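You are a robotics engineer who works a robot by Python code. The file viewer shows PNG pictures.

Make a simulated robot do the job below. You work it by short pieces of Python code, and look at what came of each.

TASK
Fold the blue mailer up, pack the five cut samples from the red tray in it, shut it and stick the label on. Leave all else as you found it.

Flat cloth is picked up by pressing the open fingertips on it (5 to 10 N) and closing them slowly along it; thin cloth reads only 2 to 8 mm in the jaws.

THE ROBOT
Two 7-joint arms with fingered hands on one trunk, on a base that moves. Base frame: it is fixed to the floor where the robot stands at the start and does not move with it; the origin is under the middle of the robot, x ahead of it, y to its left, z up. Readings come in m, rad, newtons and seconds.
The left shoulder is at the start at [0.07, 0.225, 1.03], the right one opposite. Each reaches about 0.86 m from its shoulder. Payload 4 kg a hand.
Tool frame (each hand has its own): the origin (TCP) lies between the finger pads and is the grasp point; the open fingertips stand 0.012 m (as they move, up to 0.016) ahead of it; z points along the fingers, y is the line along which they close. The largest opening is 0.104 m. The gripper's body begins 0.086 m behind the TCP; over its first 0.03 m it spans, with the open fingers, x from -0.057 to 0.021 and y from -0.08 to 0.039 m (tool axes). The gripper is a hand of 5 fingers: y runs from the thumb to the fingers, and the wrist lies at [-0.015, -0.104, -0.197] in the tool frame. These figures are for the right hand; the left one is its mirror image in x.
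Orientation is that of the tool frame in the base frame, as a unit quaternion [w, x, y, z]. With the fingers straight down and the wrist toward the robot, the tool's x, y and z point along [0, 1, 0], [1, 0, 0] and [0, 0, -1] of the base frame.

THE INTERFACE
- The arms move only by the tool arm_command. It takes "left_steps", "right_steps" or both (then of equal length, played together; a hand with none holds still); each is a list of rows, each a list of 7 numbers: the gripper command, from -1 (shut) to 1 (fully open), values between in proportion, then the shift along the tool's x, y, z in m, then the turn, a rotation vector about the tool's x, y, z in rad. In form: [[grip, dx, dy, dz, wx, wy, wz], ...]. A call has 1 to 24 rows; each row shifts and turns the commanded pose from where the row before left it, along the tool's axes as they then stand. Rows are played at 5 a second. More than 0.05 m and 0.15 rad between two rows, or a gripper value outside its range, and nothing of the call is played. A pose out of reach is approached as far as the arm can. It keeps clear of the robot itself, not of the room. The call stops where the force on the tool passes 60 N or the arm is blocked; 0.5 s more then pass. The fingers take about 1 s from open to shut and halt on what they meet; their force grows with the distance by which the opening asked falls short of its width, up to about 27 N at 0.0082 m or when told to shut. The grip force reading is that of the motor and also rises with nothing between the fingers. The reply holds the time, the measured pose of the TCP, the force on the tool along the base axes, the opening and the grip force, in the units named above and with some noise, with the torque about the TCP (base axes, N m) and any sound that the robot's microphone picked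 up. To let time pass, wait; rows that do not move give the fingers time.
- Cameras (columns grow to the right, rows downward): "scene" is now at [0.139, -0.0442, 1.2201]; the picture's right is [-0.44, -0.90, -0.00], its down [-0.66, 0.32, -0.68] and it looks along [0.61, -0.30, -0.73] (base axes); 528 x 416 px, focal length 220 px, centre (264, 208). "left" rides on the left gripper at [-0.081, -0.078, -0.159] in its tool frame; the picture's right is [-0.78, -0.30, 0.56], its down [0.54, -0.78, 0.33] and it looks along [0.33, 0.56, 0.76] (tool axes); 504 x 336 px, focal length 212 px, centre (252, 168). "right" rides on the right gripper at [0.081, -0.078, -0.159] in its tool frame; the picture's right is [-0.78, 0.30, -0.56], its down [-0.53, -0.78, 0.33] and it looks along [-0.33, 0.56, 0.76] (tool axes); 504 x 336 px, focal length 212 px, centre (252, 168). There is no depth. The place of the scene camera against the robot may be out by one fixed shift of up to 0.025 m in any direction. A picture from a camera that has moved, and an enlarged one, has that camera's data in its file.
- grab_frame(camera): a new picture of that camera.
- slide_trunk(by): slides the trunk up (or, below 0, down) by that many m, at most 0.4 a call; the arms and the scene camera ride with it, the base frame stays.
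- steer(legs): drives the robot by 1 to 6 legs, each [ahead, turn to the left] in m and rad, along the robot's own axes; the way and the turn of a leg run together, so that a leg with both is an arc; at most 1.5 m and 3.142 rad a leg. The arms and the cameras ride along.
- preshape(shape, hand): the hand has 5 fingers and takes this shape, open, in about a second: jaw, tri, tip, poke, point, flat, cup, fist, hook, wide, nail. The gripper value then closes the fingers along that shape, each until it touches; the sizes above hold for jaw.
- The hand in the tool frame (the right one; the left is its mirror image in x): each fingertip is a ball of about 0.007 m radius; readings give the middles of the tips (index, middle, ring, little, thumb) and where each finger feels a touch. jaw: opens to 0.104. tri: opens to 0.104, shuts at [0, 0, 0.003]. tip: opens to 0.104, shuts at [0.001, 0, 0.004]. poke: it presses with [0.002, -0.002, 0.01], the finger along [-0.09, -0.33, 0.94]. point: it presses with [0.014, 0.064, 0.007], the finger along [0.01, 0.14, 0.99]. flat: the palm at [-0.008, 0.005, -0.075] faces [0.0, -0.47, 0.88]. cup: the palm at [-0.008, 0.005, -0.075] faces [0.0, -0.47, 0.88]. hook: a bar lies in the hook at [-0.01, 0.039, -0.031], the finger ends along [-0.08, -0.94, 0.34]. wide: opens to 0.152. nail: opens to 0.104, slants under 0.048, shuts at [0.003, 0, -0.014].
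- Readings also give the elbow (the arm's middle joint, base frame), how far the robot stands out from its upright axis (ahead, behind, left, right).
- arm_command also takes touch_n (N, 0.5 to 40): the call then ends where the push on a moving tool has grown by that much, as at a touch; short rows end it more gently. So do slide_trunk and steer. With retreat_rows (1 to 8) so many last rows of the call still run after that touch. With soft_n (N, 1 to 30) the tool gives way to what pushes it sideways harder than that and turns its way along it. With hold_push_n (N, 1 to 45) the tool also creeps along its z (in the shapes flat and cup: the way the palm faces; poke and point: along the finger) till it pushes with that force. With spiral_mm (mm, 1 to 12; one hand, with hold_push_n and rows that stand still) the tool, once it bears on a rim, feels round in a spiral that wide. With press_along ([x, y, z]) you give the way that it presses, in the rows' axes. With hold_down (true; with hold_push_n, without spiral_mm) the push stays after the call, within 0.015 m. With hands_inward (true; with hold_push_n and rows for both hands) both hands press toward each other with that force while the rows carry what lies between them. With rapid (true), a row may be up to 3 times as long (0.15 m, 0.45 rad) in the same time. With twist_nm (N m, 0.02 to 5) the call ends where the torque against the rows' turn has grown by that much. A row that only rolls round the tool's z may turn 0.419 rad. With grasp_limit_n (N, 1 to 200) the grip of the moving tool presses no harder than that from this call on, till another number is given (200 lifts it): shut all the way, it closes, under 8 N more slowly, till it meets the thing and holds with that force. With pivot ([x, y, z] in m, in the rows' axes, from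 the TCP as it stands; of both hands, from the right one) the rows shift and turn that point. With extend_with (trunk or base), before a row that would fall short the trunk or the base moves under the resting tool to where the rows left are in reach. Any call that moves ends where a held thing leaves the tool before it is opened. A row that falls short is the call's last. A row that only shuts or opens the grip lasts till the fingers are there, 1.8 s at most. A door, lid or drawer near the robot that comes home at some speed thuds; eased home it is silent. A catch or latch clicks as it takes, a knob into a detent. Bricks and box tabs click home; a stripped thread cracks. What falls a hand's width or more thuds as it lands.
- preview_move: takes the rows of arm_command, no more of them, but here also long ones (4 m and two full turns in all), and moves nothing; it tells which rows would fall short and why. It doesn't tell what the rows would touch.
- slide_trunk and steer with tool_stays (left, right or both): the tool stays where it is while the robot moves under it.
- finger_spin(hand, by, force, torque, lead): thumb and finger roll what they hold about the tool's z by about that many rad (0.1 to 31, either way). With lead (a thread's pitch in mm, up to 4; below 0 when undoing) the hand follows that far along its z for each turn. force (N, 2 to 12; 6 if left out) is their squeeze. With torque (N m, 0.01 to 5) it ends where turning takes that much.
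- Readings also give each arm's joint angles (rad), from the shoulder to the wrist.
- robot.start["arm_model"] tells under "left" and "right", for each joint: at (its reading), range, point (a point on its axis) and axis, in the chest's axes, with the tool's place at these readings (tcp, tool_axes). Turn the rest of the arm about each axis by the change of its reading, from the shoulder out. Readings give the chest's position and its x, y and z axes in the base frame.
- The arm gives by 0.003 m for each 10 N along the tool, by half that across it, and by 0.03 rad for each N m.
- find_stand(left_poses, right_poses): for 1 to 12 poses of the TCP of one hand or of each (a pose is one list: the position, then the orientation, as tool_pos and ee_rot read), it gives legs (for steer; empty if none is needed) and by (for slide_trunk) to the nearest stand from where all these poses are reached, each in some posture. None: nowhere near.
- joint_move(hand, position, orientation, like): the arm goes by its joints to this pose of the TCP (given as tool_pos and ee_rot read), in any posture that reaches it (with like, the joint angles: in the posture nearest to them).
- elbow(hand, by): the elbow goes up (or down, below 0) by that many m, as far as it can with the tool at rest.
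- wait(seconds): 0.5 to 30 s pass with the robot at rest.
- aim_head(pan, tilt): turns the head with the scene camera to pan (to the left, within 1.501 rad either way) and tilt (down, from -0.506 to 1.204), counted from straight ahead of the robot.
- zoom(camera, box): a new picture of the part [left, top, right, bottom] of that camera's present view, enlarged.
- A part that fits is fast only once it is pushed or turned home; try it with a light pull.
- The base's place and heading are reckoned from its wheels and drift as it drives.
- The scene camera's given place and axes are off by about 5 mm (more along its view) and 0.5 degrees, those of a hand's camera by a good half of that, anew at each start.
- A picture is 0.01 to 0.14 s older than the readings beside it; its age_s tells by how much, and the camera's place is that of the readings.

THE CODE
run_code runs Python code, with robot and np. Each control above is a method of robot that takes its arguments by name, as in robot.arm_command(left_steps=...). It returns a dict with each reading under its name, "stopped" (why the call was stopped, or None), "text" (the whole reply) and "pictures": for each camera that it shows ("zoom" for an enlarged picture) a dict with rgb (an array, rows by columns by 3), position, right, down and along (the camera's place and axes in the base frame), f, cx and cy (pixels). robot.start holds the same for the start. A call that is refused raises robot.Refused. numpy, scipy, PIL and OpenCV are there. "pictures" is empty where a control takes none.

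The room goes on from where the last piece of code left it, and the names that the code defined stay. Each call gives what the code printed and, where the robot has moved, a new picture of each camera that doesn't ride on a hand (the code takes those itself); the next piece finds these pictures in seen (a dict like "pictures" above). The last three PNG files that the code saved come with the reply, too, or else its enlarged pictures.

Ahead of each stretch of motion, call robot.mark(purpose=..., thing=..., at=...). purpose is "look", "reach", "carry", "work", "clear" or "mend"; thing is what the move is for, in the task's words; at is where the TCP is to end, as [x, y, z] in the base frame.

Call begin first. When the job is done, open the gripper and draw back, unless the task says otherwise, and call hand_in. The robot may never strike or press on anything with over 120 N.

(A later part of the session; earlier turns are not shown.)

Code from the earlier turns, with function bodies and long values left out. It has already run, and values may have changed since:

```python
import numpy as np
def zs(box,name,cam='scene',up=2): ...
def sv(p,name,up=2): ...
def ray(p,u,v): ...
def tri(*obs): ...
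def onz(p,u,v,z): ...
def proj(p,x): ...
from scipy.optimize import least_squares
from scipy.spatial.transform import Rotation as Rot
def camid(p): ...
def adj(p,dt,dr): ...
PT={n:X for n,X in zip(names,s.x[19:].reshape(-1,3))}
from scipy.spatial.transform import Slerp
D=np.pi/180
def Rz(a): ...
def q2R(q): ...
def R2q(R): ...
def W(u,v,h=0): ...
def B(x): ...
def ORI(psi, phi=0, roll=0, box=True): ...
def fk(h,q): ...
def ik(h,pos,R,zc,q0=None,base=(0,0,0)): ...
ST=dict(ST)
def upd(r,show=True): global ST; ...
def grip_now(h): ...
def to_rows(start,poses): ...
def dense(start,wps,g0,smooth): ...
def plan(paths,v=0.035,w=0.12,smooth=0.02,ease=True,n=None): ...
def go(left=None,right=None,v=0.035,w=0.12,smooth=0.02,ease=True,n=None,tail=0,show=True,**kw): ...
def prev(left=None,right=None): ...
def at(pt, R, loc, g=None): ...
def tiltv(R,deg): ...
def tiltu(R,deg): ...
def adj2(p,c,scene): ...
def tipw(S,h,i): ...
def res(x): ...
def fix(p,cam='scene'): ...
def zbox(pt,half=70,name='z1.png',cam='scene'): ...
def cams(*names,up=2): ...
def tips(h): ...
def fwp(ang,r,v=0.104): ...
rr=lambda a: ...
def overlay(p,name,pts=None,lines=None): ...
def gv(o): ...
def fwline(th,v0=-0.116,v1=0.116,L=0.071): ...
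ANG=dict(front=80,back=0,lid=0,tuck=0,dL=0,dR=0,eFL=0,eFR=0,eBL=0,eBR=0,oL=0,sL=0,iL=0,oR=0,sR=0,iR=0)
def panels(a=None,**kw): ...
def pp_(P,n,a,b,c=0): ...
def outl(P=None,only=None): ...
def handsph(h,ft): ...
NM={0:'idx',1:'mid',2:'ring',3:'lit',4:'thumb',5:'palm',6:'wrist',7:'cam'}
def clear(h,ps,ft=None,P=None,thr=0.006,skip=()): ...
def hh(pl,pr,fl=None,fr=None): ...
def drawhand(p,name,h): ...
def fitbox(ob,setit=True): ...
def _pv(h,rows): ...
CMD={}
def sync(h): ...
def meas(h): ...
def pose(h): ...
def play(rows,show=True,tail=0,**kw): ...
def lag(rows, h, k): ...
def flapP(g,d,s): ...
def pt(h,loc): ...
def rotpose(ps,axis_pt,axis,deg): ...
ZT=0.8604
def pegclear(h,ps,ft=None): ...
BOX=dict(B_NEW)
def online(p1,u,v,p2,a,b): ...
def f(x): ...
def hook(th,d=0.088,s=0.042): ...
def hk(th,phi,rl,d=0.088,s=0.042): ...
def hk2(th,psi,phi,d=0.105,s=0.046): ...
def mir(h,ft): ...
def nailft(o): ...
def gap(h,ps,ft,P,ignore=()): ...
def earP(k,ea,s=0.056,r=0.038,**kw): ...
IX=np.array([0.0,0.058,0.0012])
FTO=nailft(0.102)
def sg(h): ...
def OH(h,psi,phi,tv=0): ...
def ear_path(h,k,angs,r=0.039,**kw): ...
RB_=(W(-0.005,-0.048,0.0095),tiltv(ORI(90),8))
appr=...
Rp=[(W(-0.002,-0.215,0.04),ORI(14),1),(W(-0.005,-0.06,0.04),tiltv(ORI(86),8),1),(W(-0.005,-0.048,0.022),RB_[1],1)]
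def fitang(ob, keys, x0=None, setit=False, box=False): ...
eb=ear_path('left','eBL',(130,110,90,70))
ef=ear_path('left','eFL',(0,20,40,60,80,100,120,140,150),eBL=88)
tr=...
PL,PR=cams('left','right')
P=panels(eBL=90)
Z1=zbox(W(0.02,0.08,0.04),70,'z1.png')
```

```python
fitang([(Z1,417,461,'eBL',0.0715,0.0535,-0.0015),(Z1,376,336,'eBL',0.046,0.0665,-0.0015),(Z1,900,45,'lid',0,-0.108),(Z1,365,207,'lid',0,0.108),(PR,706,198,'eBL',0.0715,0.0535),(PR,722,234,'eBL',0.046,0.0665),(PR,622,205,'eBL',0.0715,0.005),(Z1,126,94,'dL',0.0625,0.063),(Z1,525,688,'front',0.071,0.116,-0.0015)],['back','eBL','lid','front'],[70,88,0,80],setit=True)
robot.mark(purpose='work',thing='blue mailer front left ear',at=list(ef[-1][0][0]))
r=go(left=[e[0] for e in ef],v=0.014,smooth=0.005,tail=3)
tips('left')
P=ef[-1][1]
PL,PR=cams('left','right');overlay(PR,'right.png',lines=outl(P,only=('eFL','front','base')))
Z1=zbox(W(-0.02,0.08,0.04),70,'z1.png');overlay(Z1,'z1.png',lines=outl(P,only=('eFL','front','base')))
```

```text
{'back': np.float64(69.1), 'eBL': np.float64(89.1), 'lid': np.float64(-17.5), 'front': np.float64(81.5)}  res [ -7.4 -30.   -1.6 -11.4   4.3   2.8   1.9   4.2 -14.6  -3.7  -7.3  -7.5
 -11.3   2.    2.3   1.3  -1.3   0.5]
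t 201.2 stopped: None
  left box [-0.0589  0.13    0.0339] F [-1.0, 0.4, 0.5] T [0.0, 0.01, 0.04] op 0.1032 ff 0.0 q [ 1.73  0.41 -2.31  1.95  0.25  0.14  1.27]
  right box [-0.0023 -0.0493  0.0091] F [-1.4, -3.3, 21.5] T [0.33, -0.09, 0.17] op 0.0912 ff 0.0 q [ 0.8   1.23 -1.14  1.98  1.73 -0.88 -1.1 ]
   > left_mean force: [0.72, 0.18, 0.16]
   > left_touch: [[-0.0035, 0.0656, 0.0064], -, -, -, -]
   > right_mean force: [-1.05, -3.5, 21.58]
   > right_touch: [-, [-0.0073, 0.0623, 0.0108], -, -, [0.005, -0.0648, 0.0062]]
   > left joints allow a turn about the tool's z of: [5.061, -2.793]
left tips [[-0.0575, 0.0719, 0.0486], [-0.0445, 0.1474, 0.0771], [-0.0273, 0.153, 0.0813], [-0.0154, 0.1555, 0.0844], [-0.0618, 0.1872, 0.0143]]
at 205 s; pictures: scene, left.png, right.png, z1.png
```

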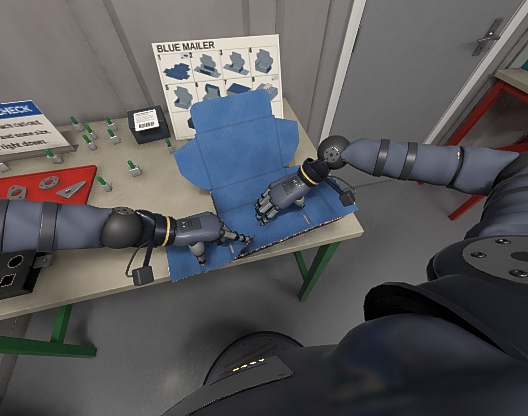

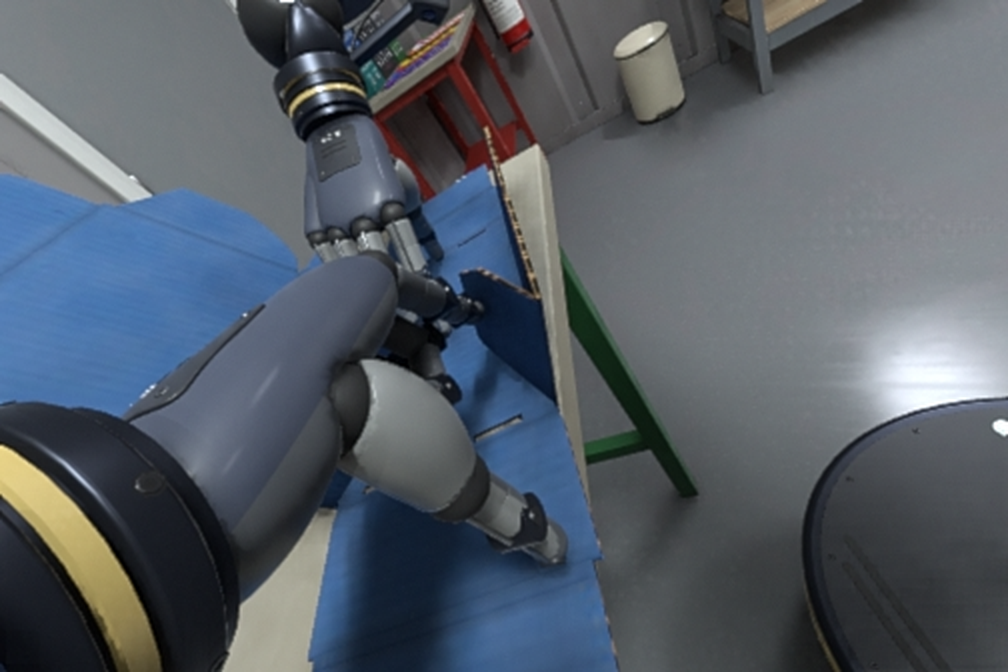

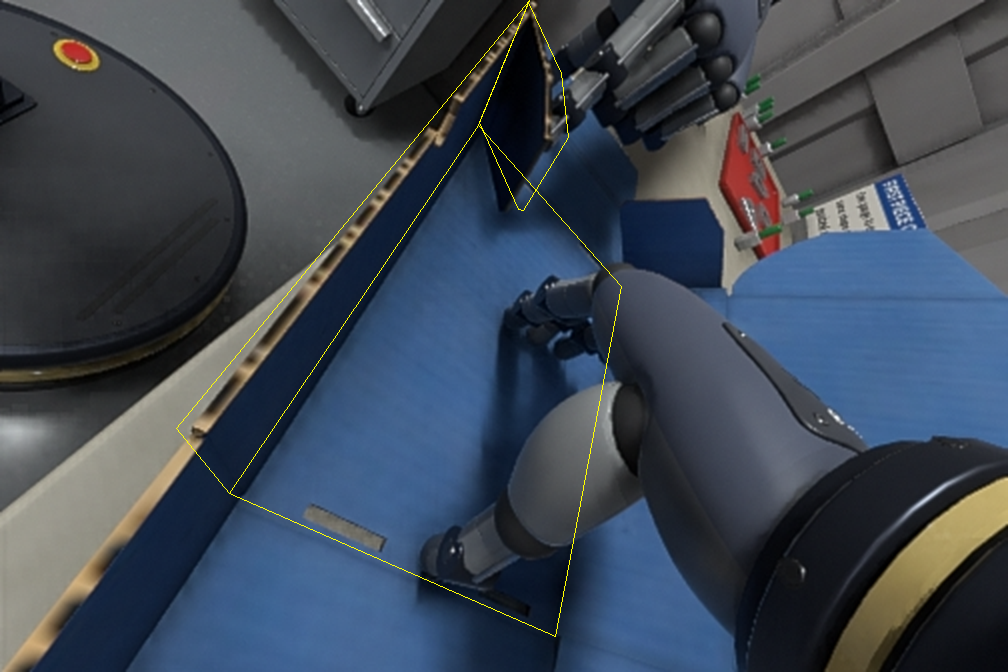

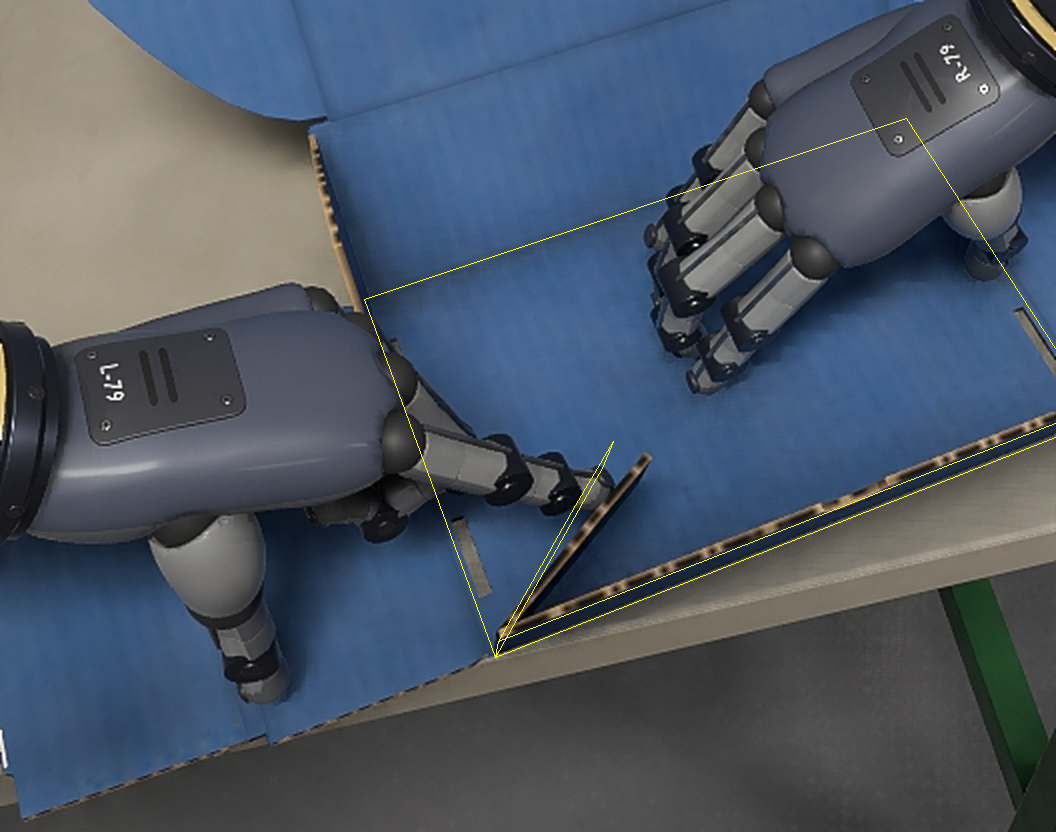

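```python
ANG.update(back=70,lid=0,front=80,eBL=88)
fitang([(Z1,327,118,'lid',0,0.108),(PR,706,198,'eBL',0.0715,0.0535),(PR,722,234,'eBL',0.046,0.0665),(PR,622,205,'eBL',0.0715,0.005),(Z1,88,2,'dL',0.0625,0.063),(Z1,650,455,'eFL',0.0715,0.0535,-0.0015),(PR,501,209,'eFL',0.0715,0.003),(PL,461,274,'eFL',0.0715,0.0535,-0.003),(PR,196,432,'front',0.071,-0.116,-0.0015),(PL,536,297,'front',0.071,0.116,-0.0015)],['back','eBL','lid','front','eFL'],[70,88,0,70,150])
```

```text
{'back': np.float64(60.7), 'eBL': np.float64(87.0), 'lid': np.float64(-0.4), 'front': np.float64(73.4), 'eFL': np.float64(151.9)}  res [ 0.3 -0.3 -1.3  0.8  1.2 -0.3  0.4 -0.5  1.8 -0.1 -1.9  0.7 -2.6  2.5
 -0.8  0.1 -0.4  1.   2.1 -0.5]
at 205 s; pictures: none, as the robot has not moved
```

```python
ANG.update(back=61,lid=0,front=74,eBL=87,eFL=87)
ef=ear_path('left','eFL',(130,110,90,70))
def lidpush(h,th,d=0.075,s=0.045):
    P=panels(back=th);return at(pp_(P,'dL' if h=='left' else 'dR',s,d,-0.012),OH(h,-90,32,-5),IX,1),P
out=[e[0] for e in ef]+[at(W(0.02,0.2,0.075),OH('left',-90,22,0),IX,1),at(W(0.165,0.205,0.115),OH('left',-90,32,-5),IX,1),lidpush('left',54)[0]]
psh=[lidpush('left',t)[0] for t in(62,72,82,92)]
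for a,b in zip(out[3:-1],out[4:]):print([round(gap('left',(a[0]+f_*(b[0]-a[0]),b[1]),FTO,panels())[0]*1000) for f_ in np.linspace(0,1,6)])
for t in(62,72,82,92):
    ps,P=lidpush('left',t);print(gap('left',ps,FTO,P,[('dL',0)]),clear('right',meas('right'),P=P,skip=('base',),thr=0.01))
prev(left=out+psh)
robot.mark(purpose='mend',thing='blue mailer back wall',at=list(psh[-1][0]))
r=go(left=out,v=0.03,smooth=0.01,show=False)
r=go(left=psh,v=0.015,smooth=0.005,tail=2)
Z1=zbox(W(0.02,0.06,0.04),80,'z1.png');overlay(Z1,'z1.png',lines=outl(panels(back=90),only=('eBL','back','base','eFL','front')))
```

```text
[5, 8, 13, 19, 23, 27]
[18, 24, 30, 37, 30, 31]
[31, 24, 18, 14, 10, 7]
(np.float64(-0.007975), 'dL/idx') oR/thumb:8 oR/thumbT:4 table/idx:3 table/mid:4 table/thumb:4
(np.float64(-0.005498360585201234), 'dL/idx') oR/thumb:8 oR/thumbT:4 table/idx:3 table/mid:4 table/thumb:4
(np.float64(-0.002676443780442959), 'dL/idx') oR/thumb:8 oR/thumbT:4 table/idx:3 table/mid:4 table/thumb:4
(np.float64(0.0003692972759951653), 'dL/idx') oR/thumb:8 oR/thumbT:4 table/idx:3 table/mid:4 table/thumb:4
every row is in reach
left fingertips at the last pose, as now bent (base frame): [[0.511, -0.036, 1.013], [0.521, 0.044, 1.02], [0.538, 0.052, 1.024], [0.551, 0.055, 1.027], [0.507, 0.066, 0.949]]
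t 212.5 stopped: None
  left box [0.0829 0.2034 0.1198] F [0.5, -0.3, -0.6] T [0.0, 0.0, 0.03] op 0.104 ff 0.2 q [ 1.69  0.64 -2.13  1.56  0.11  0.69  1.34]
  right box [-0.0017 -0.0478  0.0084] F [-1.8, -3.3, 21.4] T [0.43, -0.08, 0.13] op 0.091 ff 0.1 q [ 0.8   1.23 -1.14  1.98  1.73 -0.89 -1.1 ]
   > left_mean force: [0.23, -0.17, -0.19]
   > right_mean force: [-1.28, -3.08, 21.7]
   > right_touch: [-, [-0.0074, 0.0622, 0.0106], -, -, [0.0049, -0.0653, 0.008]]
   > left joints allow a turn about the tool's z of: [6.283, -4.189]
at 214 s; pictures: scene, z1.png
```

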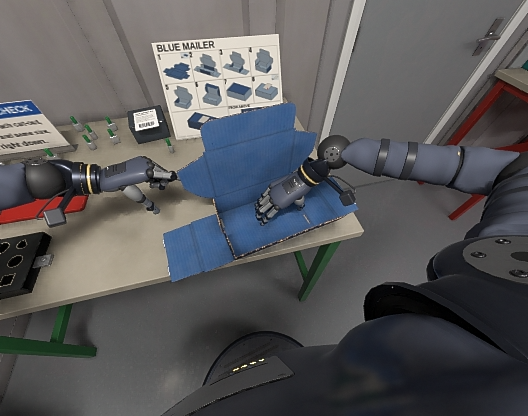

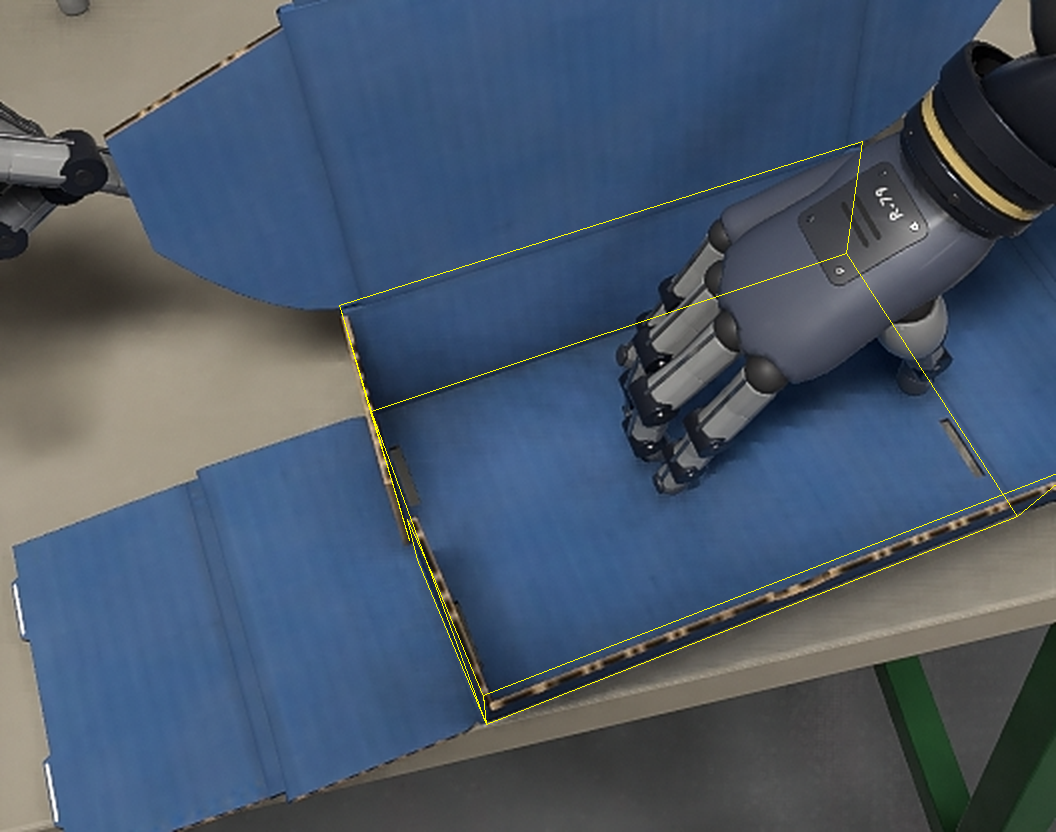

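```python
T0=PT['tab'].copy();TE=PT['tableEdge']-T0;TE[2]=0;TE/=np.linalg.norm(TE);TIn=np.array([TE[1],-TE[0],0])
print(T0,TE,(PT['te2']-T0)@TIn)
def gap(h,ps,ft,P,ignore=()):
    S=handsph(h,ft);XW=ps[0]+S[:,:3]@ps[1].T;X=(XW-BOX['o'])@Rz(BOX['a'])
    q=np.c_[-(XW-T0)@TIn,-(XW-T0)@TE,np.maximum(XW[:,2]-ZT,ZT-0.09-XW[:,2])]
    best=np.linalg.norm(np.maximum(q,0),axis=1)+np.minimum(q.max(1),0)-S[:,3];nm=np.array(['table']*len(S),dtype=object)
    for n,(o,e,t,nn,poly) in P.items():
        pl=np.array(poly);d=X-o;q=np.c_[d@e,d@t];z=np.maximum(abs(d@nn+0.0015)-0.0015,0)
        a=pl;b=np.roll(pl,-1,0);ab=b-a;qa=q[:,None]-a[None];tt=np.clip((qa*ab).sum(2)/(ab*ab).sum(1),0,1)
        de=np.linalg.norm(qa-tt[...,None]*ab,axis=2).min(1);cr=ab[:,0]*qa[...,1]-ab[:,1]*qa[...,0];ins=(cr>=0).all(1)|(cr<=0).all(1)
        g=np.hypot(np.where(ins,0,de),z)-S[:,3]
        for (pn,fid) in ignore:
            if pn==n:g=np.where((S[:,4]>=fid+0.15)&(S[:,4]<fid+0.5),g+0.02,g)
        nm[g<best]=n;best=np.minimum(best,g)
    i=best.argmin();return round(best[i]*1000),f'{nm[i]}/{NM[int(S[i,4])]}'
def pathgap(h,wps,ft,P,ignore=(),n=6):
    out=[]
    for a,b in zip(wps[:-1],wps[1:]):
        sl=Slerp([0,1],Rot.from_matrix([a[1],b[1]]));out.append(min(gap(h,(a[0]+f_*(b[0]-a[0]),sl(f_).as_matrix()),ft,P,ignore) for f_ in np.linspace(0,1,n)))
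    return out
ANG.update(back=74,front=71,eFL=89)
cor=W(-0.0704,0.2692);print('overhang',-(cor-T0)@TIn)
Rc=OH('left',-48,50)
ca=[lidpush('left',78)[0],lidpush('left',64)[0],at(W(0.125,0.225,0.135),OH('left',-85,32,0),IX,1),at(W(-0.095,0.29,0.125),OH('left',-55,44),IX,1),at(W(-0.096,0.288,-0.012),Rc,IX,1),at(W(-0.085,0.277,-0.014),Rc,IX,1)]
cin=at(W(-0.064,0.257,-0.0135),Rc,IX,1)
print(pathgap('left',ca+[cin],FTO,panels()))
def sideP(h,o,g=0,a=0.058,t=0,c=-0.0105):
    s='L' if h=='left' else 'R';P=panels(**{'o'+s:o,'s'+s:min(g,90),'i'+s:max(g-90,0)});return pp_(P,'i'+s,a,t,c),P
lift=[]
for o,psi,phi,t,c in((5,-48,50,-0.064,-0.0135),(15,-50,48,-0.06,-0.013),(28,-58,44,-0.052,-0.012),(42,-68,38,-0.04,-0.011),(56,-78,36,-0.03,-0.0105),(70,-86,34,-0.022,-0.0105),(82,-90,33,-0.018,-0.0105),(90,-90,32,-0.018,-0.0105)):
    X,P=sideP('left',o,t=t,c=c);ps=at(X,OH('left',psi,phi),IX,1);lift.append(ps);print(o,B(X).round(3),gap('left',ps,FTO,P,[('iL',0)]),gap('left',ps,FTO,P))
prev(left=ca+[cin]+lift)
```

```text
[ 0.28531528 -0.41983056  0.86335028] [0.18499649 0.98273918 0.        ] -0.003812958046998742
overhang 0.02260565317841498
[(-8, 'dL/idx'), (17, 'dL/idx'), (47, 'dL/idx'), (25, 'iL/idx'), (12, 'iL/idx'), (-3, 'iL/idx')]
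5 [-0.064  0.257 -0.001] (-2, 'iL/idx') (-3, 'iL/idx')
15 [-0.06   0.255  0.024] (-4, 'iL/idx') (-4, 'iL/idx')
28 [-0.052  0.245  0.055] (-3, 'iL/idx') (-3, 'iL/idx')
42 [-0.04   0.227  0.086] (-1, 'iL/idx') (-1, 'iL/idx')
56 [-0.03   0.203  0.11 ] (3, 'iL/idx') (0, 'iL/idx')
70 [-0.022  0.174  0.128] (7, 'iL/idx') (0, 'iL/idx')
82 [-0.018  0.146  0.137] (9, 'iL/idx') (0, 'iL/idx')
90 [-0.018  0.126  0.14 ] (11, 'iL/idx') (0, 'iL/idx')
every row is in reach
left fingertips at the last pose, as now bent (base frame): [[0.407, -0.059, 1.002], [0.417, 0.02, 1.011], [0.434, 0.027, 1.017], [0.446, 0.03, 1.021], [0.409, 0.041, 0.94]]
at 216 s; pictures: scene
```

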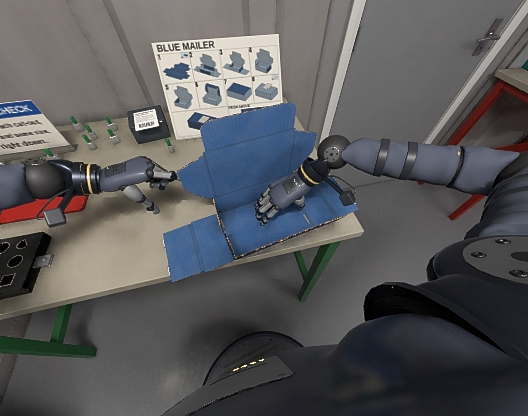

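```python
cin=at(W(-0.064,0.257,-0.016),Rc,IX,1);ca[-1]=at(W(-0.085,0.277,-0.017),Rc,IX,1);ca[-2]=at(W(-0.096,0.288,-0.013),Rc,IX,1)
robot.mark(purpose='reach',thing='blue mailer left side wall',at=list(cin[0]))
r=go(left=ca[:2],v=0.02,smooth=0.005,show=False)
r=go(left=ca[2:],v=0.035,smooth=0.015)
PL,PR=cams('left','right');overlay(PL,'left.png',lines=outl(only=('iL','oL','eFL','front')))
Z1=zbox(W(-0.0,0.1,0.04),90,'z1.png');overlay(Z1,'z1.png',lines=outl(only=('eBL','back','base','eFL','front','iL')))
tips('left')
```

```text
t 221.4 stopped: None
  left box [-0.1109  0.3065 -0.0609] F [0.3, 0.0, 0.3] T [-0.02, 0.0, 0.01] op 0.0966 ff 0.0 q [ 0.41  1.12 -1.7   1.96  1.14  0.8  -0.54]
  right box [-0.0017 -0.0478  0.0084] F [-0.3, -2.0, 20.7] T [0.35, -0.1, 0.12] op 0.091 ff 0.0 q [ 0.8   1.23 -1.14  1.98  1.73 -0.88 -1.1 ]
   > right_touch: [-, [-0.0072, 0.0624, 0.011], -, -, [0.0047, -0.0649, 0.0084]]
   > left joints allow a turn about the tool's z of: [1.92, -2.269]
left tips [[-0.0845, 0.2773, -0.017], [-0.1307, 0.3411, -0.0329], [-0.124, 0.3583, -0.0304], [-0.1187, 0.3693, -0.0278], [-0.1356, 0.3341, -0.1087]]
at 225 s; pictures: scene, right.png, left.png, z1.png
```

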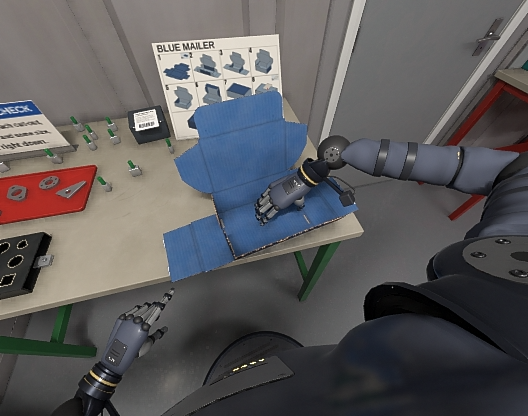

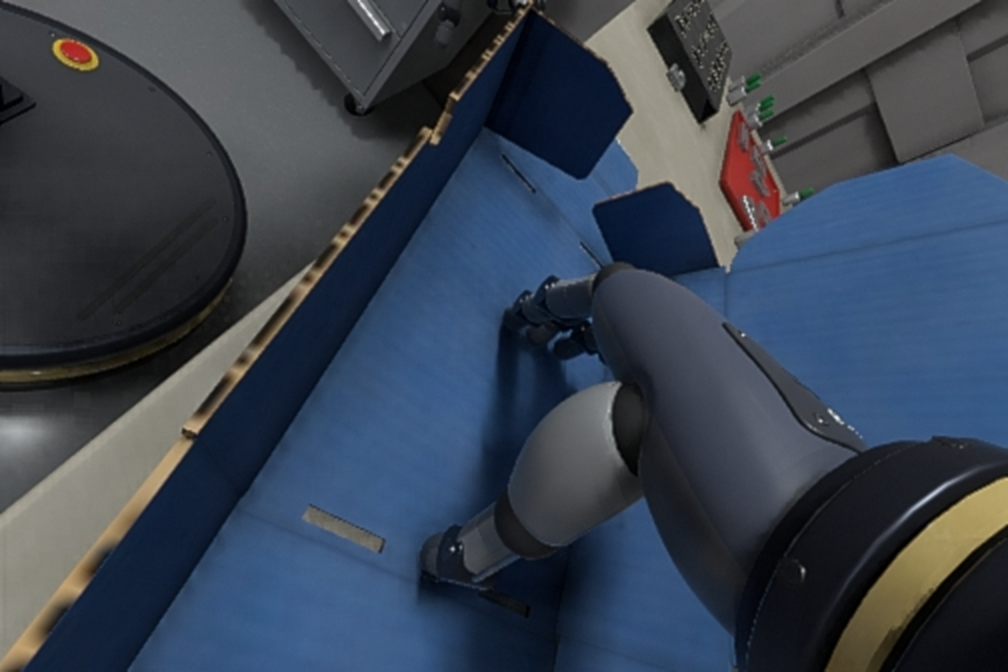

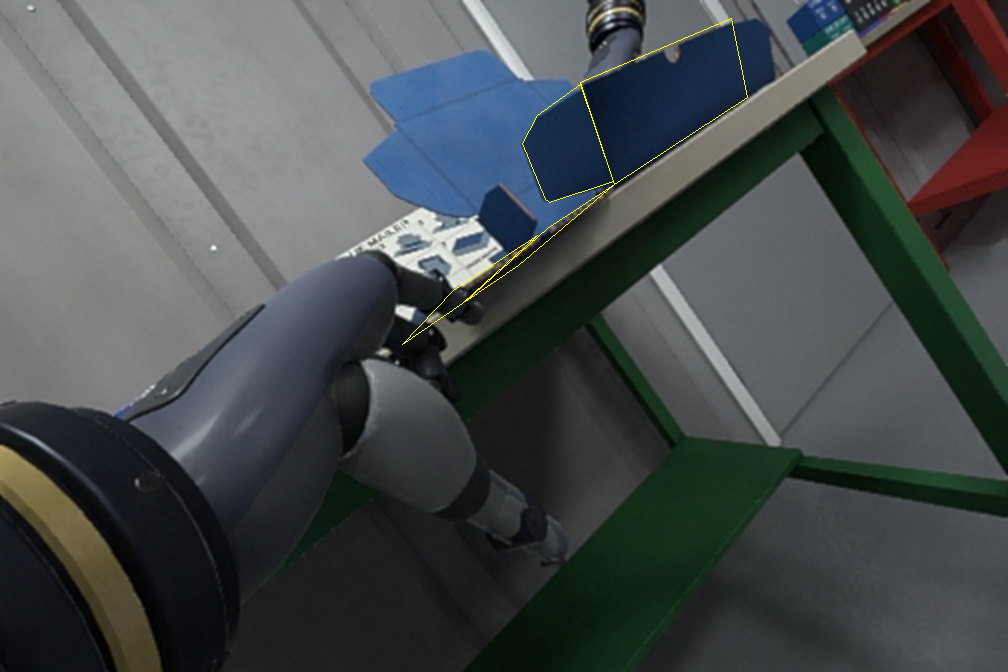

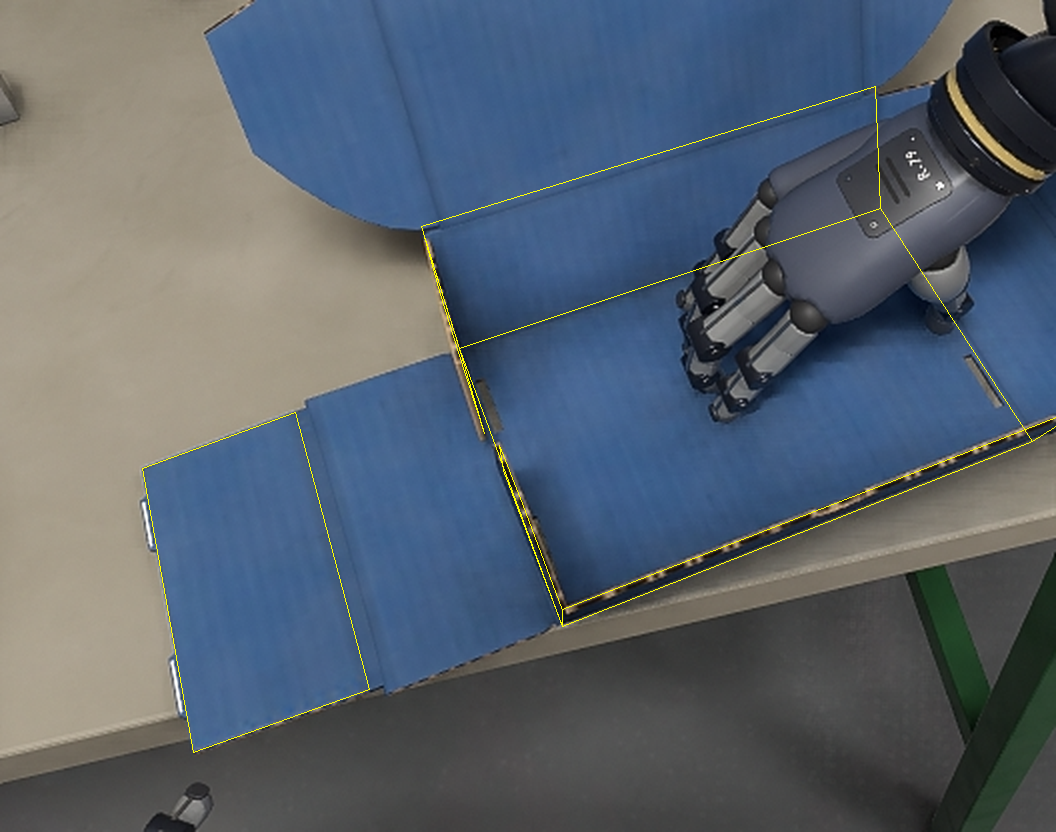

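```python
ANG.update(back=76)
r=go(left=[cin],v=0.012,show=False)
robot.mark(purpose='work',thing='blue mailer left side wall',at=list(lift[-1][0]))
r=go(left=lift,v=0.018,w=0.09,smooth=0.006,tail=2)
P=panels(oL=90)
PL,PR=cams('left','right');overlay(PL,'left.png',lines=outl(P,only=('iL','oL','eFL','front')));overlay(PR,'right.png',lines=outl(P,only=('iL','oL','eFL','eBL')))
Z1=zbox(W(-0.0,0.1,0.06),90,'z1.png');overlay(Z1,'z1.png',lines=outl(P,only=('back','base','front','iL','oL')))
tips('left')
```

```text
t 232.3 stopped: None
  left box [-0.0173  0.1748  0.1104] F [-0.3, 0.1, 0.4] T [0.03, -0.02, 0.01] op 0.0913 ff 0.1 q [ 1.81  0.68 -2.31  1.99  0.56  0.37  0.8 ]
  right box [-0.0017 -0.0475  0.0086] F [-0.7, -3.6, 21.7] T [0.43, -0.11, 0.02] op 0.0914 ff 0.0 q [ 0.8   1.23 -1.14  1.98  1.73 -0.88 -1.1 ]
   > left_mean force: [0.16, 0.67, -0.16]
   > left_touch: [[-0.0027, 0.0556, 0.0113], -, -, -, -]
   > right_mean force: [-1.53, -2.46, 21.2]
   > right_touch: [-, [-0.0067, 0.062, 0.0116], -, -, [0.004, -0.0653, 0.0074]]
   > left joints allow a turn about the tool's z of: [4.538, -2.967]
left tips [[-0.0173, 0.1313, 0.1326], [-0.0089, 0.2033, 0.149], [0.0076, 0.2104, 0.1539], [0.0188, 0.2141, 0.1578], [-0.0174, 0.2248, 0.0763]]
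at 236 s; pictures: scene, left.png, right.png, z1.png
```

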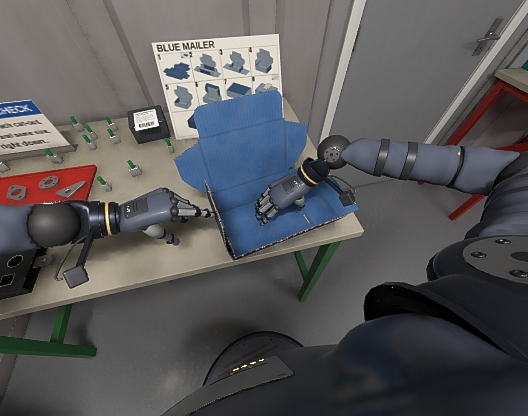

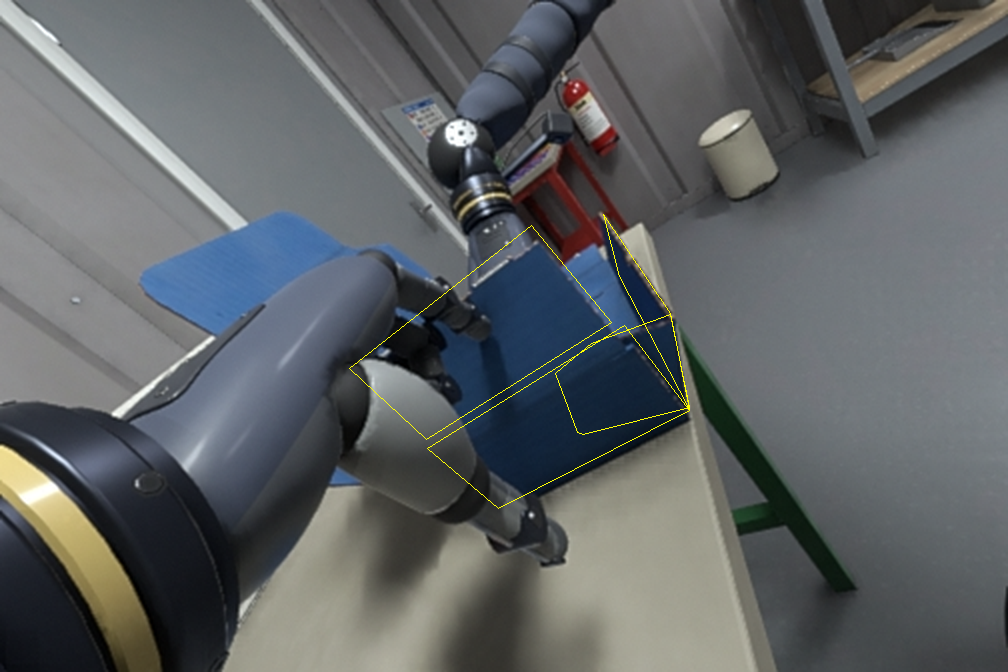

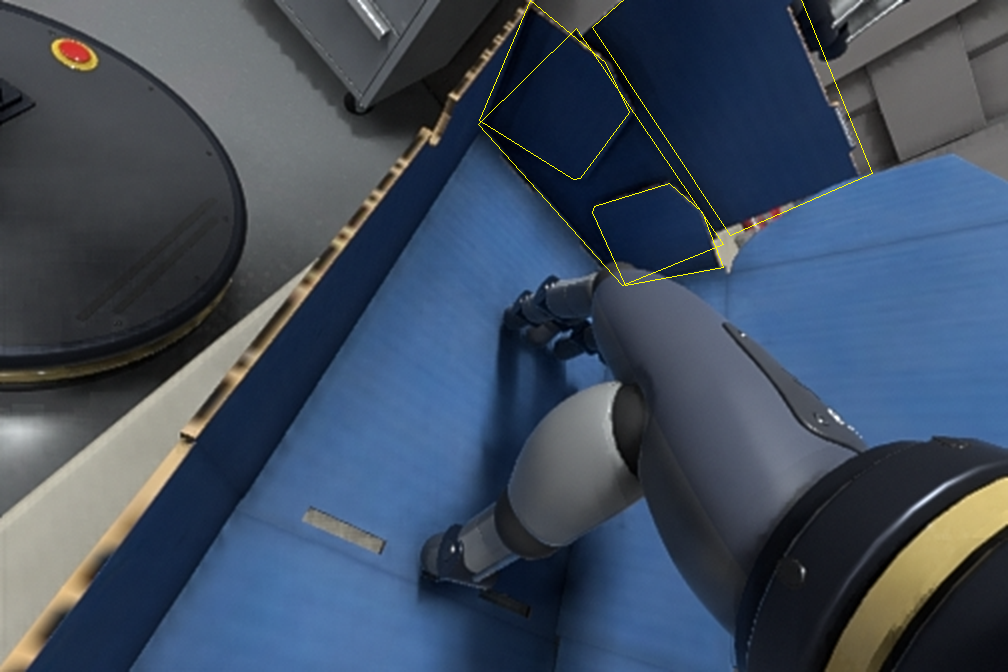

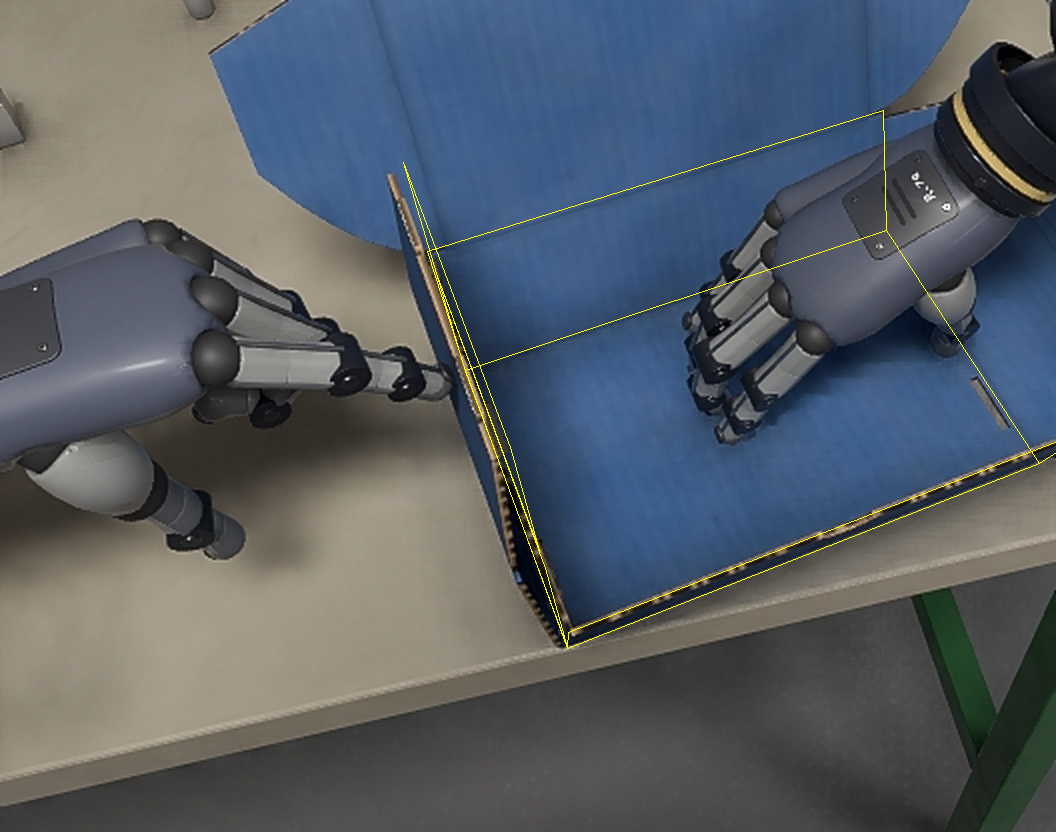

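```python
fitang([(PL,612,340,'oL',0.076,-0.0778,-0.003),(PL,545,243,'iL',0.0712,-0.0707,-0.003),(Z1,391,174,'iL',0.0712,0.0707,-0.0015),(Z1,517,580,'oL',0.076,-0.0778,-0.0015),(PR,857,178,'iL',0.0712,0.0707)],['oL','sL'],[80,15])
upd(robot.preshape(shape='jaw',hand='left'));CMD.pop('left',None);print(ST['left_fingertips'],sync('left'))
def jawft(o):
    a=np.array([[-0.006,0.059,0.003],[0.011,0.059,0.004],[0.028,0.06,0],[0.043,0.057,-0.019],[0,-0.06,0.002]]);b=np.array([[-0.006,0.007,0.004],[0.011,0.007,0.004],[0.027,0.008,0],[0.042,0.01,-0.012],[0,-0.008,0.003]])
    return (b+(a-b)*o/0.104).tolist()
def roll_pose(h,o,g,a,hT=None,phi=None,op=None,uc=-0.012):
    # fingers on the inner wall at a; thumb on the outer wall at hT (or given pitch and opening)
    X,P=sideP(h,o,g,a,0);f=B(X);s=sg(h)
    if hT is not None:
        T=B(pp_(P,'oL' if h=='left' else 'oR',hT,0,-0.0105));dv=abs(T[1])-abs(f[1]);dh=f[2]-T[2]
        op=np.hypot(dv,dh)-0.015;phi=np.arctan2(dh,dv)/D
    return at(W(uc,f[1],f[2]),OH(h,-90,phi),[0,op/2+0.007,0.003],gv(op)),P,op,phi
for args,kw in(((84,30,0.056),dict(phi=33,op=0.1)),((86,50,0.055),dict(phi=34,op=0.09)),((88,70,0.054),dict(phi=32,op=0.075)),((90,90,0.053),dict(hT=0.056)),((90,110,0.052),dict(hT=0.052)),((90,130,0.051),dict(hT=0.046)),((90,150,0.05),dict(hT=0.038)),((90,165,0.05),dict(hT=0.031)),((90,178,0.05),dict(hT=0.027))):
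    ps,P,op,phi=roll_pose('left',*args,**kw);ft=jawft(op)
    print(args,round(op,3),round(phi),B(ps[0]).round(3),clear('left',ps,ft,P,thr=0.003),hh(ps,meas('right'),ft),'|R',clear('right',meas('right'),P=P,skip=('base','oR'),thr=0.012))
```

```text
{'oL': np.float64(80.2), 'sL': np.float64(17.6)}  res [11.5  0.6 -5.8 -6.2  1.5 -2.2 -2.9  1.5  7.3 -4.1]
t 238.9 stopped: None
  left box [-0.017   0.1747  0.11  ] F [-0.3, 0.8, 0.4] T [-0.01, 0.0, -0.01] op 0.0976 ff 0.1 q [ 1.81  0.68 -2.31  1.99  0.56  0.37  0.8 ]
  right box [-0.0017 -0.0477  0.0085] F [-1.9, -2.3, 21.5] T [0.36, -0.11, 0.01] op 0.0911 ff 0.1 q [ 0.8   1.23 -1.14  1.98  1.73 -0.88 -1.09]
   > left_touch: [[-0.0087, 0.0652, 0.0071], -, -, -, -]
   > right_touch: [-, [-0.0073, 0.0613, 0.0115], -, -, [0.0045, -0.0649, 0.0089]]
[[-0.0047, 0.0581, 0.0026], [0.0109, 0.0562, 0.0039], [0.0273, 0.0509, 0.0018], [0.0443, 0.0466, -0.0133], [-0.0001, -0.0605, 0.0023]] (array([-0.002 , -0.0015,  0.0033]), array([ 0.004, -0.002,  0.   ]), np.float64(1.0))
(84, 30, 0.056) 0.1 33 [-0.012  0.158  0.108] iL/idxT:0 iL/mid:2 iL/midT:-0 iL/ringT:2 hands 107 mid/mid |R table/idx:2 table/mid:3 table/ring:10 table/thumb:2
(86, 50, 0.055) 0.09 34 [-0.012  0.13   0.099] iL/idxT:0 iL/midT:-0 hands 82 mid/mid |R table/idx:2 table/mid:3 table/ring:10 table/thumb:2
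(88, 70, 0.054) 0.075 32 [-0.012  0.106  0.087] iL/idxT:0 iL/midT:-0 hands 57 mid/mid |R table/idx:2 table/mid:3 table/ring:10 table/thumb:2
(90, 90, 0.053) 0.061 24 [-0.012  0.092  0.074] oL/thumbT:1 iL/idxT:0 iL/midT:-0 hands 37 mid/mid |R table/idx:2 table/mid:3 table/ring:10 table/thumb:2
(90, 110, 0.052) 0.056 13 [-0.012  0.092  0.063] oL/thumbT:1 iL/idxT:0 iL/midT:-0 hands 28 mid/mid |R table/idx:2 table/mid:3 table/ring:10 table/thumb:2
(90, 130, 0.051) 0.048 5 [-0.012  0.095  0.052] eFL/thumbT:2 oL/thumbT:1 iL/idxT:0 iL/midT:-0 hands 23 mid/mid |R table/idx:2 table/mid:3 table/ring:10 table/thumb:2
(90, 150, 0.05) 0.036 0 [-0.012  0.101  0.041] eFL/thumbT:0 oL/thumbT:0 iL/idxT:0 iL/midT:-0 iL/ringT:3 hands 27 mid/mid |R table/idx:2 table/mid:3 table/ring:10 table/thumb:2
(90, 165, 0.05) 0.025 -1 [-0.012  0.106  0.034] eFL/thumb:3 eFL/thumbT:-1 oL/thumbT:0 iL/idxT:0 iL/midT:0 iL/ringT:2 hands 32 mid/mid |R table/idx:2 table/mid:3 table/ring:10 table/thumb:2
(90, 178, 0.05) 0.014 -1 [-0.012  0.112  0.03 ] eFL/thumb:2 eFL/thumbT:-1 oL/thumbT:0 iL/idx:3 iL/idxT:0 iL/midT:0 iL/ringT:2 hands 39 mid/mid |R table/idx:2 table/mid:3 table/ring:10 table/thumb:2
at 240 s; pictures: scene
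```

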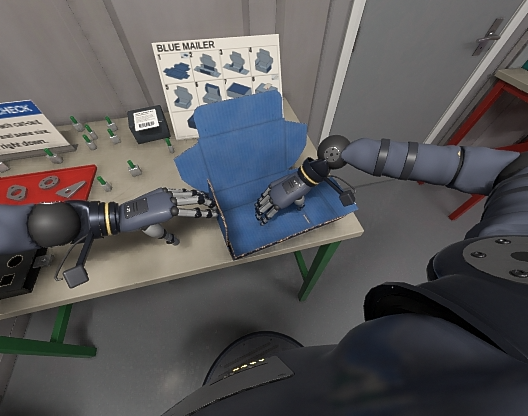

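```python
robot.mark(purpose='work',thing='blue mailer left inner wall',at=list(W(-0.012,0.113,0.03)))
st1=[roll_pose('left',*a,**k)[0] for a,k in(((83,32,0.056),dict(phi=33,op=0.1)),((85,50,0.055),dict(phi=34,op=0.09)),((88,70,0.054),dict(phi=32,op=0.076)),((90,90,0.053),dict(hT=0.056)),((90,105,0.052),dict(hT=0.053)))]
r=go(left=st1,v=0.012,w=0.08,smooth=0.004,tail=2)
print(r['left_fingertips']);tips('left')
P=panels(oL=90,sL=90,iL=15)
PL,PR=cams('left','right');overlay(PL,'left.png',lines=outl(P,only=('iL','oL')));overlay(PR,'right.png',lines=outl(P,only=('iL','oL')))
Z1=zbox(W(-0.0,0.08,0.05),70,'z1.png');overlay(Z1,'z1.png',lines=outl(P,only=('iL','oL')))
```

```text
t 243.5 stopped: None
  left box [-0.0103  0.0972  0.0776] F [-1.5, 10.7, 30.1] T [-1.02, -0.11, 0.02] op 0.0567 ff 0.1 q [ 1.86  0.29 -2.31  1.87  0.67  0.16  0.92]
  right box [-0.0035 -0.0471  0.0088] F [0.2, -5.1, 19.1] T [0.47, -0.15, -0.02] op 0.0909 ff 0.0 q [ 0.8   1.23 -1.14  1.98  1.73 -0.88 -1.1 ]
   > left_mean force: [-1.92, 9.56, 29.79]
   > left_touch: [[-0.0095, 0.0398, 0.012], [0.0073, 0.0297, 0.0088], -, -, -]
   > right_mean force: [0.97, -4.28, 18.85]
   > right_touch: [-, [-0.0069, 0.061, 0.0117], -, -, [0.0038, -0.0637, 0.0081]]
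   > left joints allow a turn about the tool's z of: [2.094, -2.967]
[[-0.0062, 0.0366, 0.0041], [0.0108, 0.0314, 0.0012], [0.0286, 0.0353, -0.0002], [0.0426, 0.038, -0.0129], [-0.001, -0.0379, 0.0033]]
left tips [[-0.0167, 0.0612, 0.0853], [0.0003, 0.0671, 0.0865], [0.0181, 0.0638, 0.0892], [0.032, 0.0652, 0.1023], [-0.0112, 0.1322, 0.0625]]
at 247 s; pictures: scene, left.png, right.png, z1.png
```

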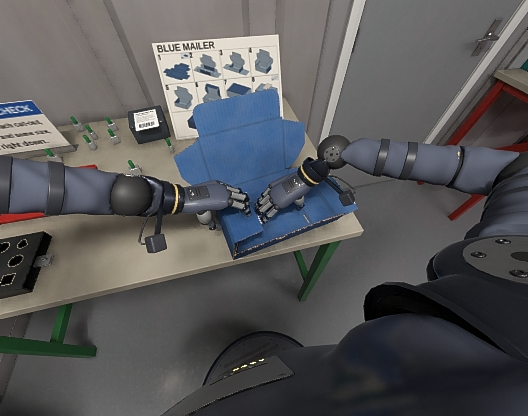

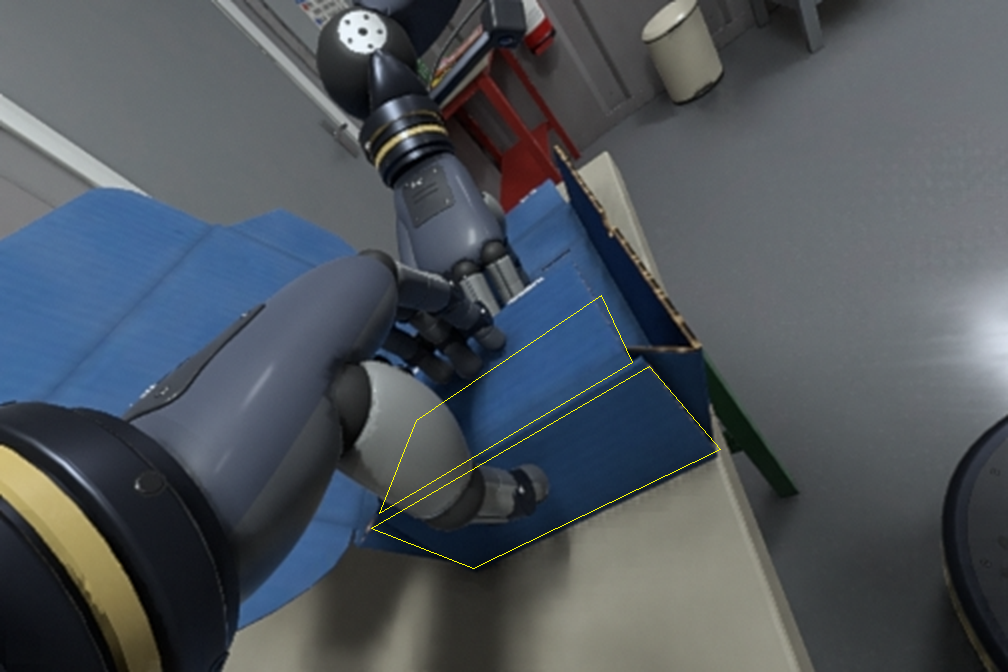

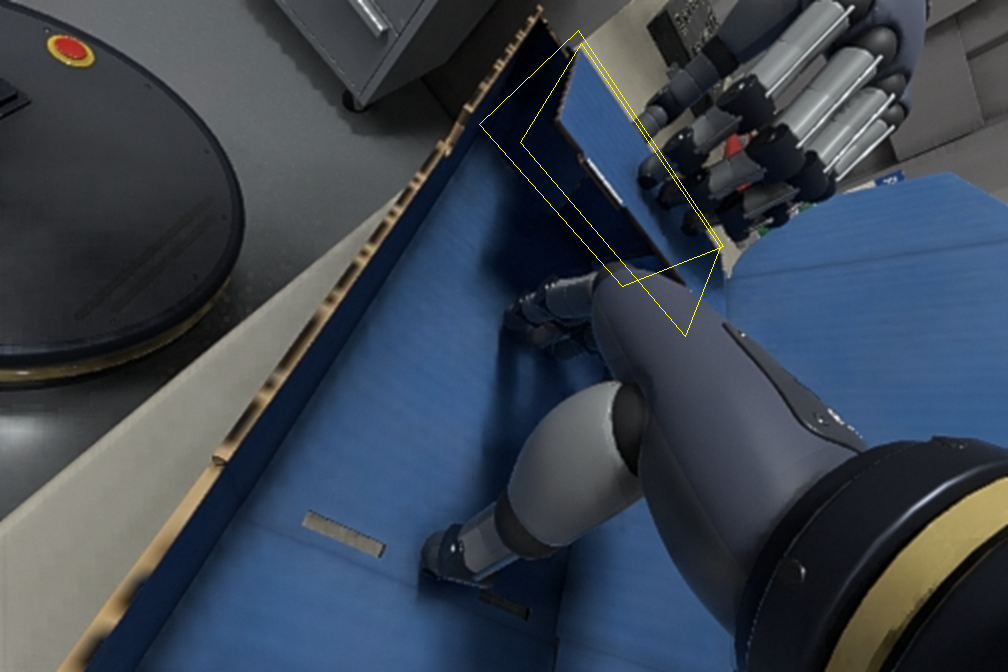

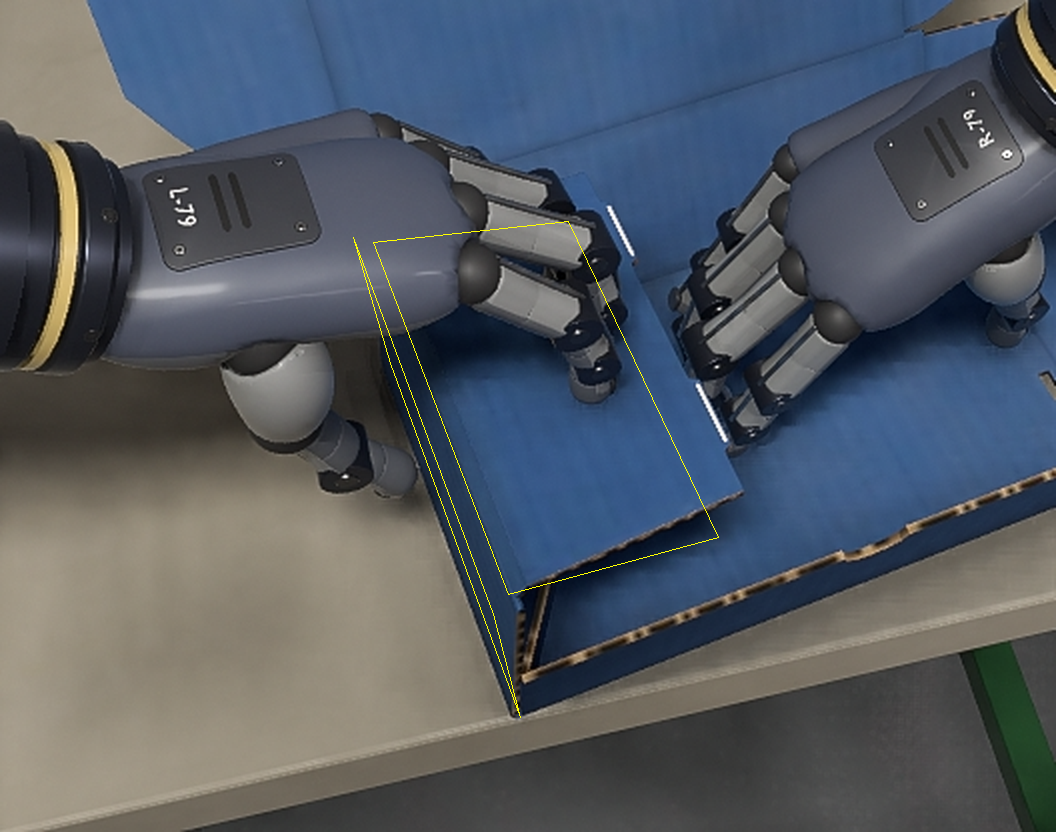

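```python
robot.mark(purpose='mend',thing='blue mailer left inner wall',at=list(st1[0][0]))
r=go(left=[st1[3],st1[2],st1[1],roll_pose('left',82,25,0.056,phi=33,op=0.1)[0]],v=0.016,w=0.1,smooth=0.004,tail=2)
P=panels(oL=85,sL=20,eFL=90,eBL=90,front=80,back=80)
PL,PR=cams('left','right');RA=zbox(W(-0.0,0.1,0.05),90,'z2.png','right')
Z1=zbox(W(-0.0,0.08,0.05),70,'z1.png')
```

```text
t 249.6 stopped: None
  left box [-0.0117  0.1707  0.1078] F [0.0, -0.1, 1.3] T [-0.07, -0.01, 0.04] op 0.0939 ff 0.0 q [ 1.77  0.67 -2.27  1.96  0.54  0.39  0.8 ]
  right box [-0.0022 -0.0483  0.0086] F [-0.8, -1.4, 21.5] T [0.18, -0.06, -0.04] op 0.0911 ff 0.2 q [ 0.81  1.23 -1.14  1.99  1.72 -0.89 -1.09]
   > left_mean force: [0.47, 0.28, 1.16]
   > left_touch: [-, [0.0115, 0.0577, 0.0116], -, -, -]
   > right_mean force: [-1.04, -1.55, 21.12]
   > right_touch: [-, [-0.007, 0.0617, 0.0113], -, -, [0.0053, -0.0636, 0.0078]]
   > left joints allow a turn about the tool's z of: [4.538, -2.967]
at 254 s; pictures: scene, right.png, z2.png, z1.png
```

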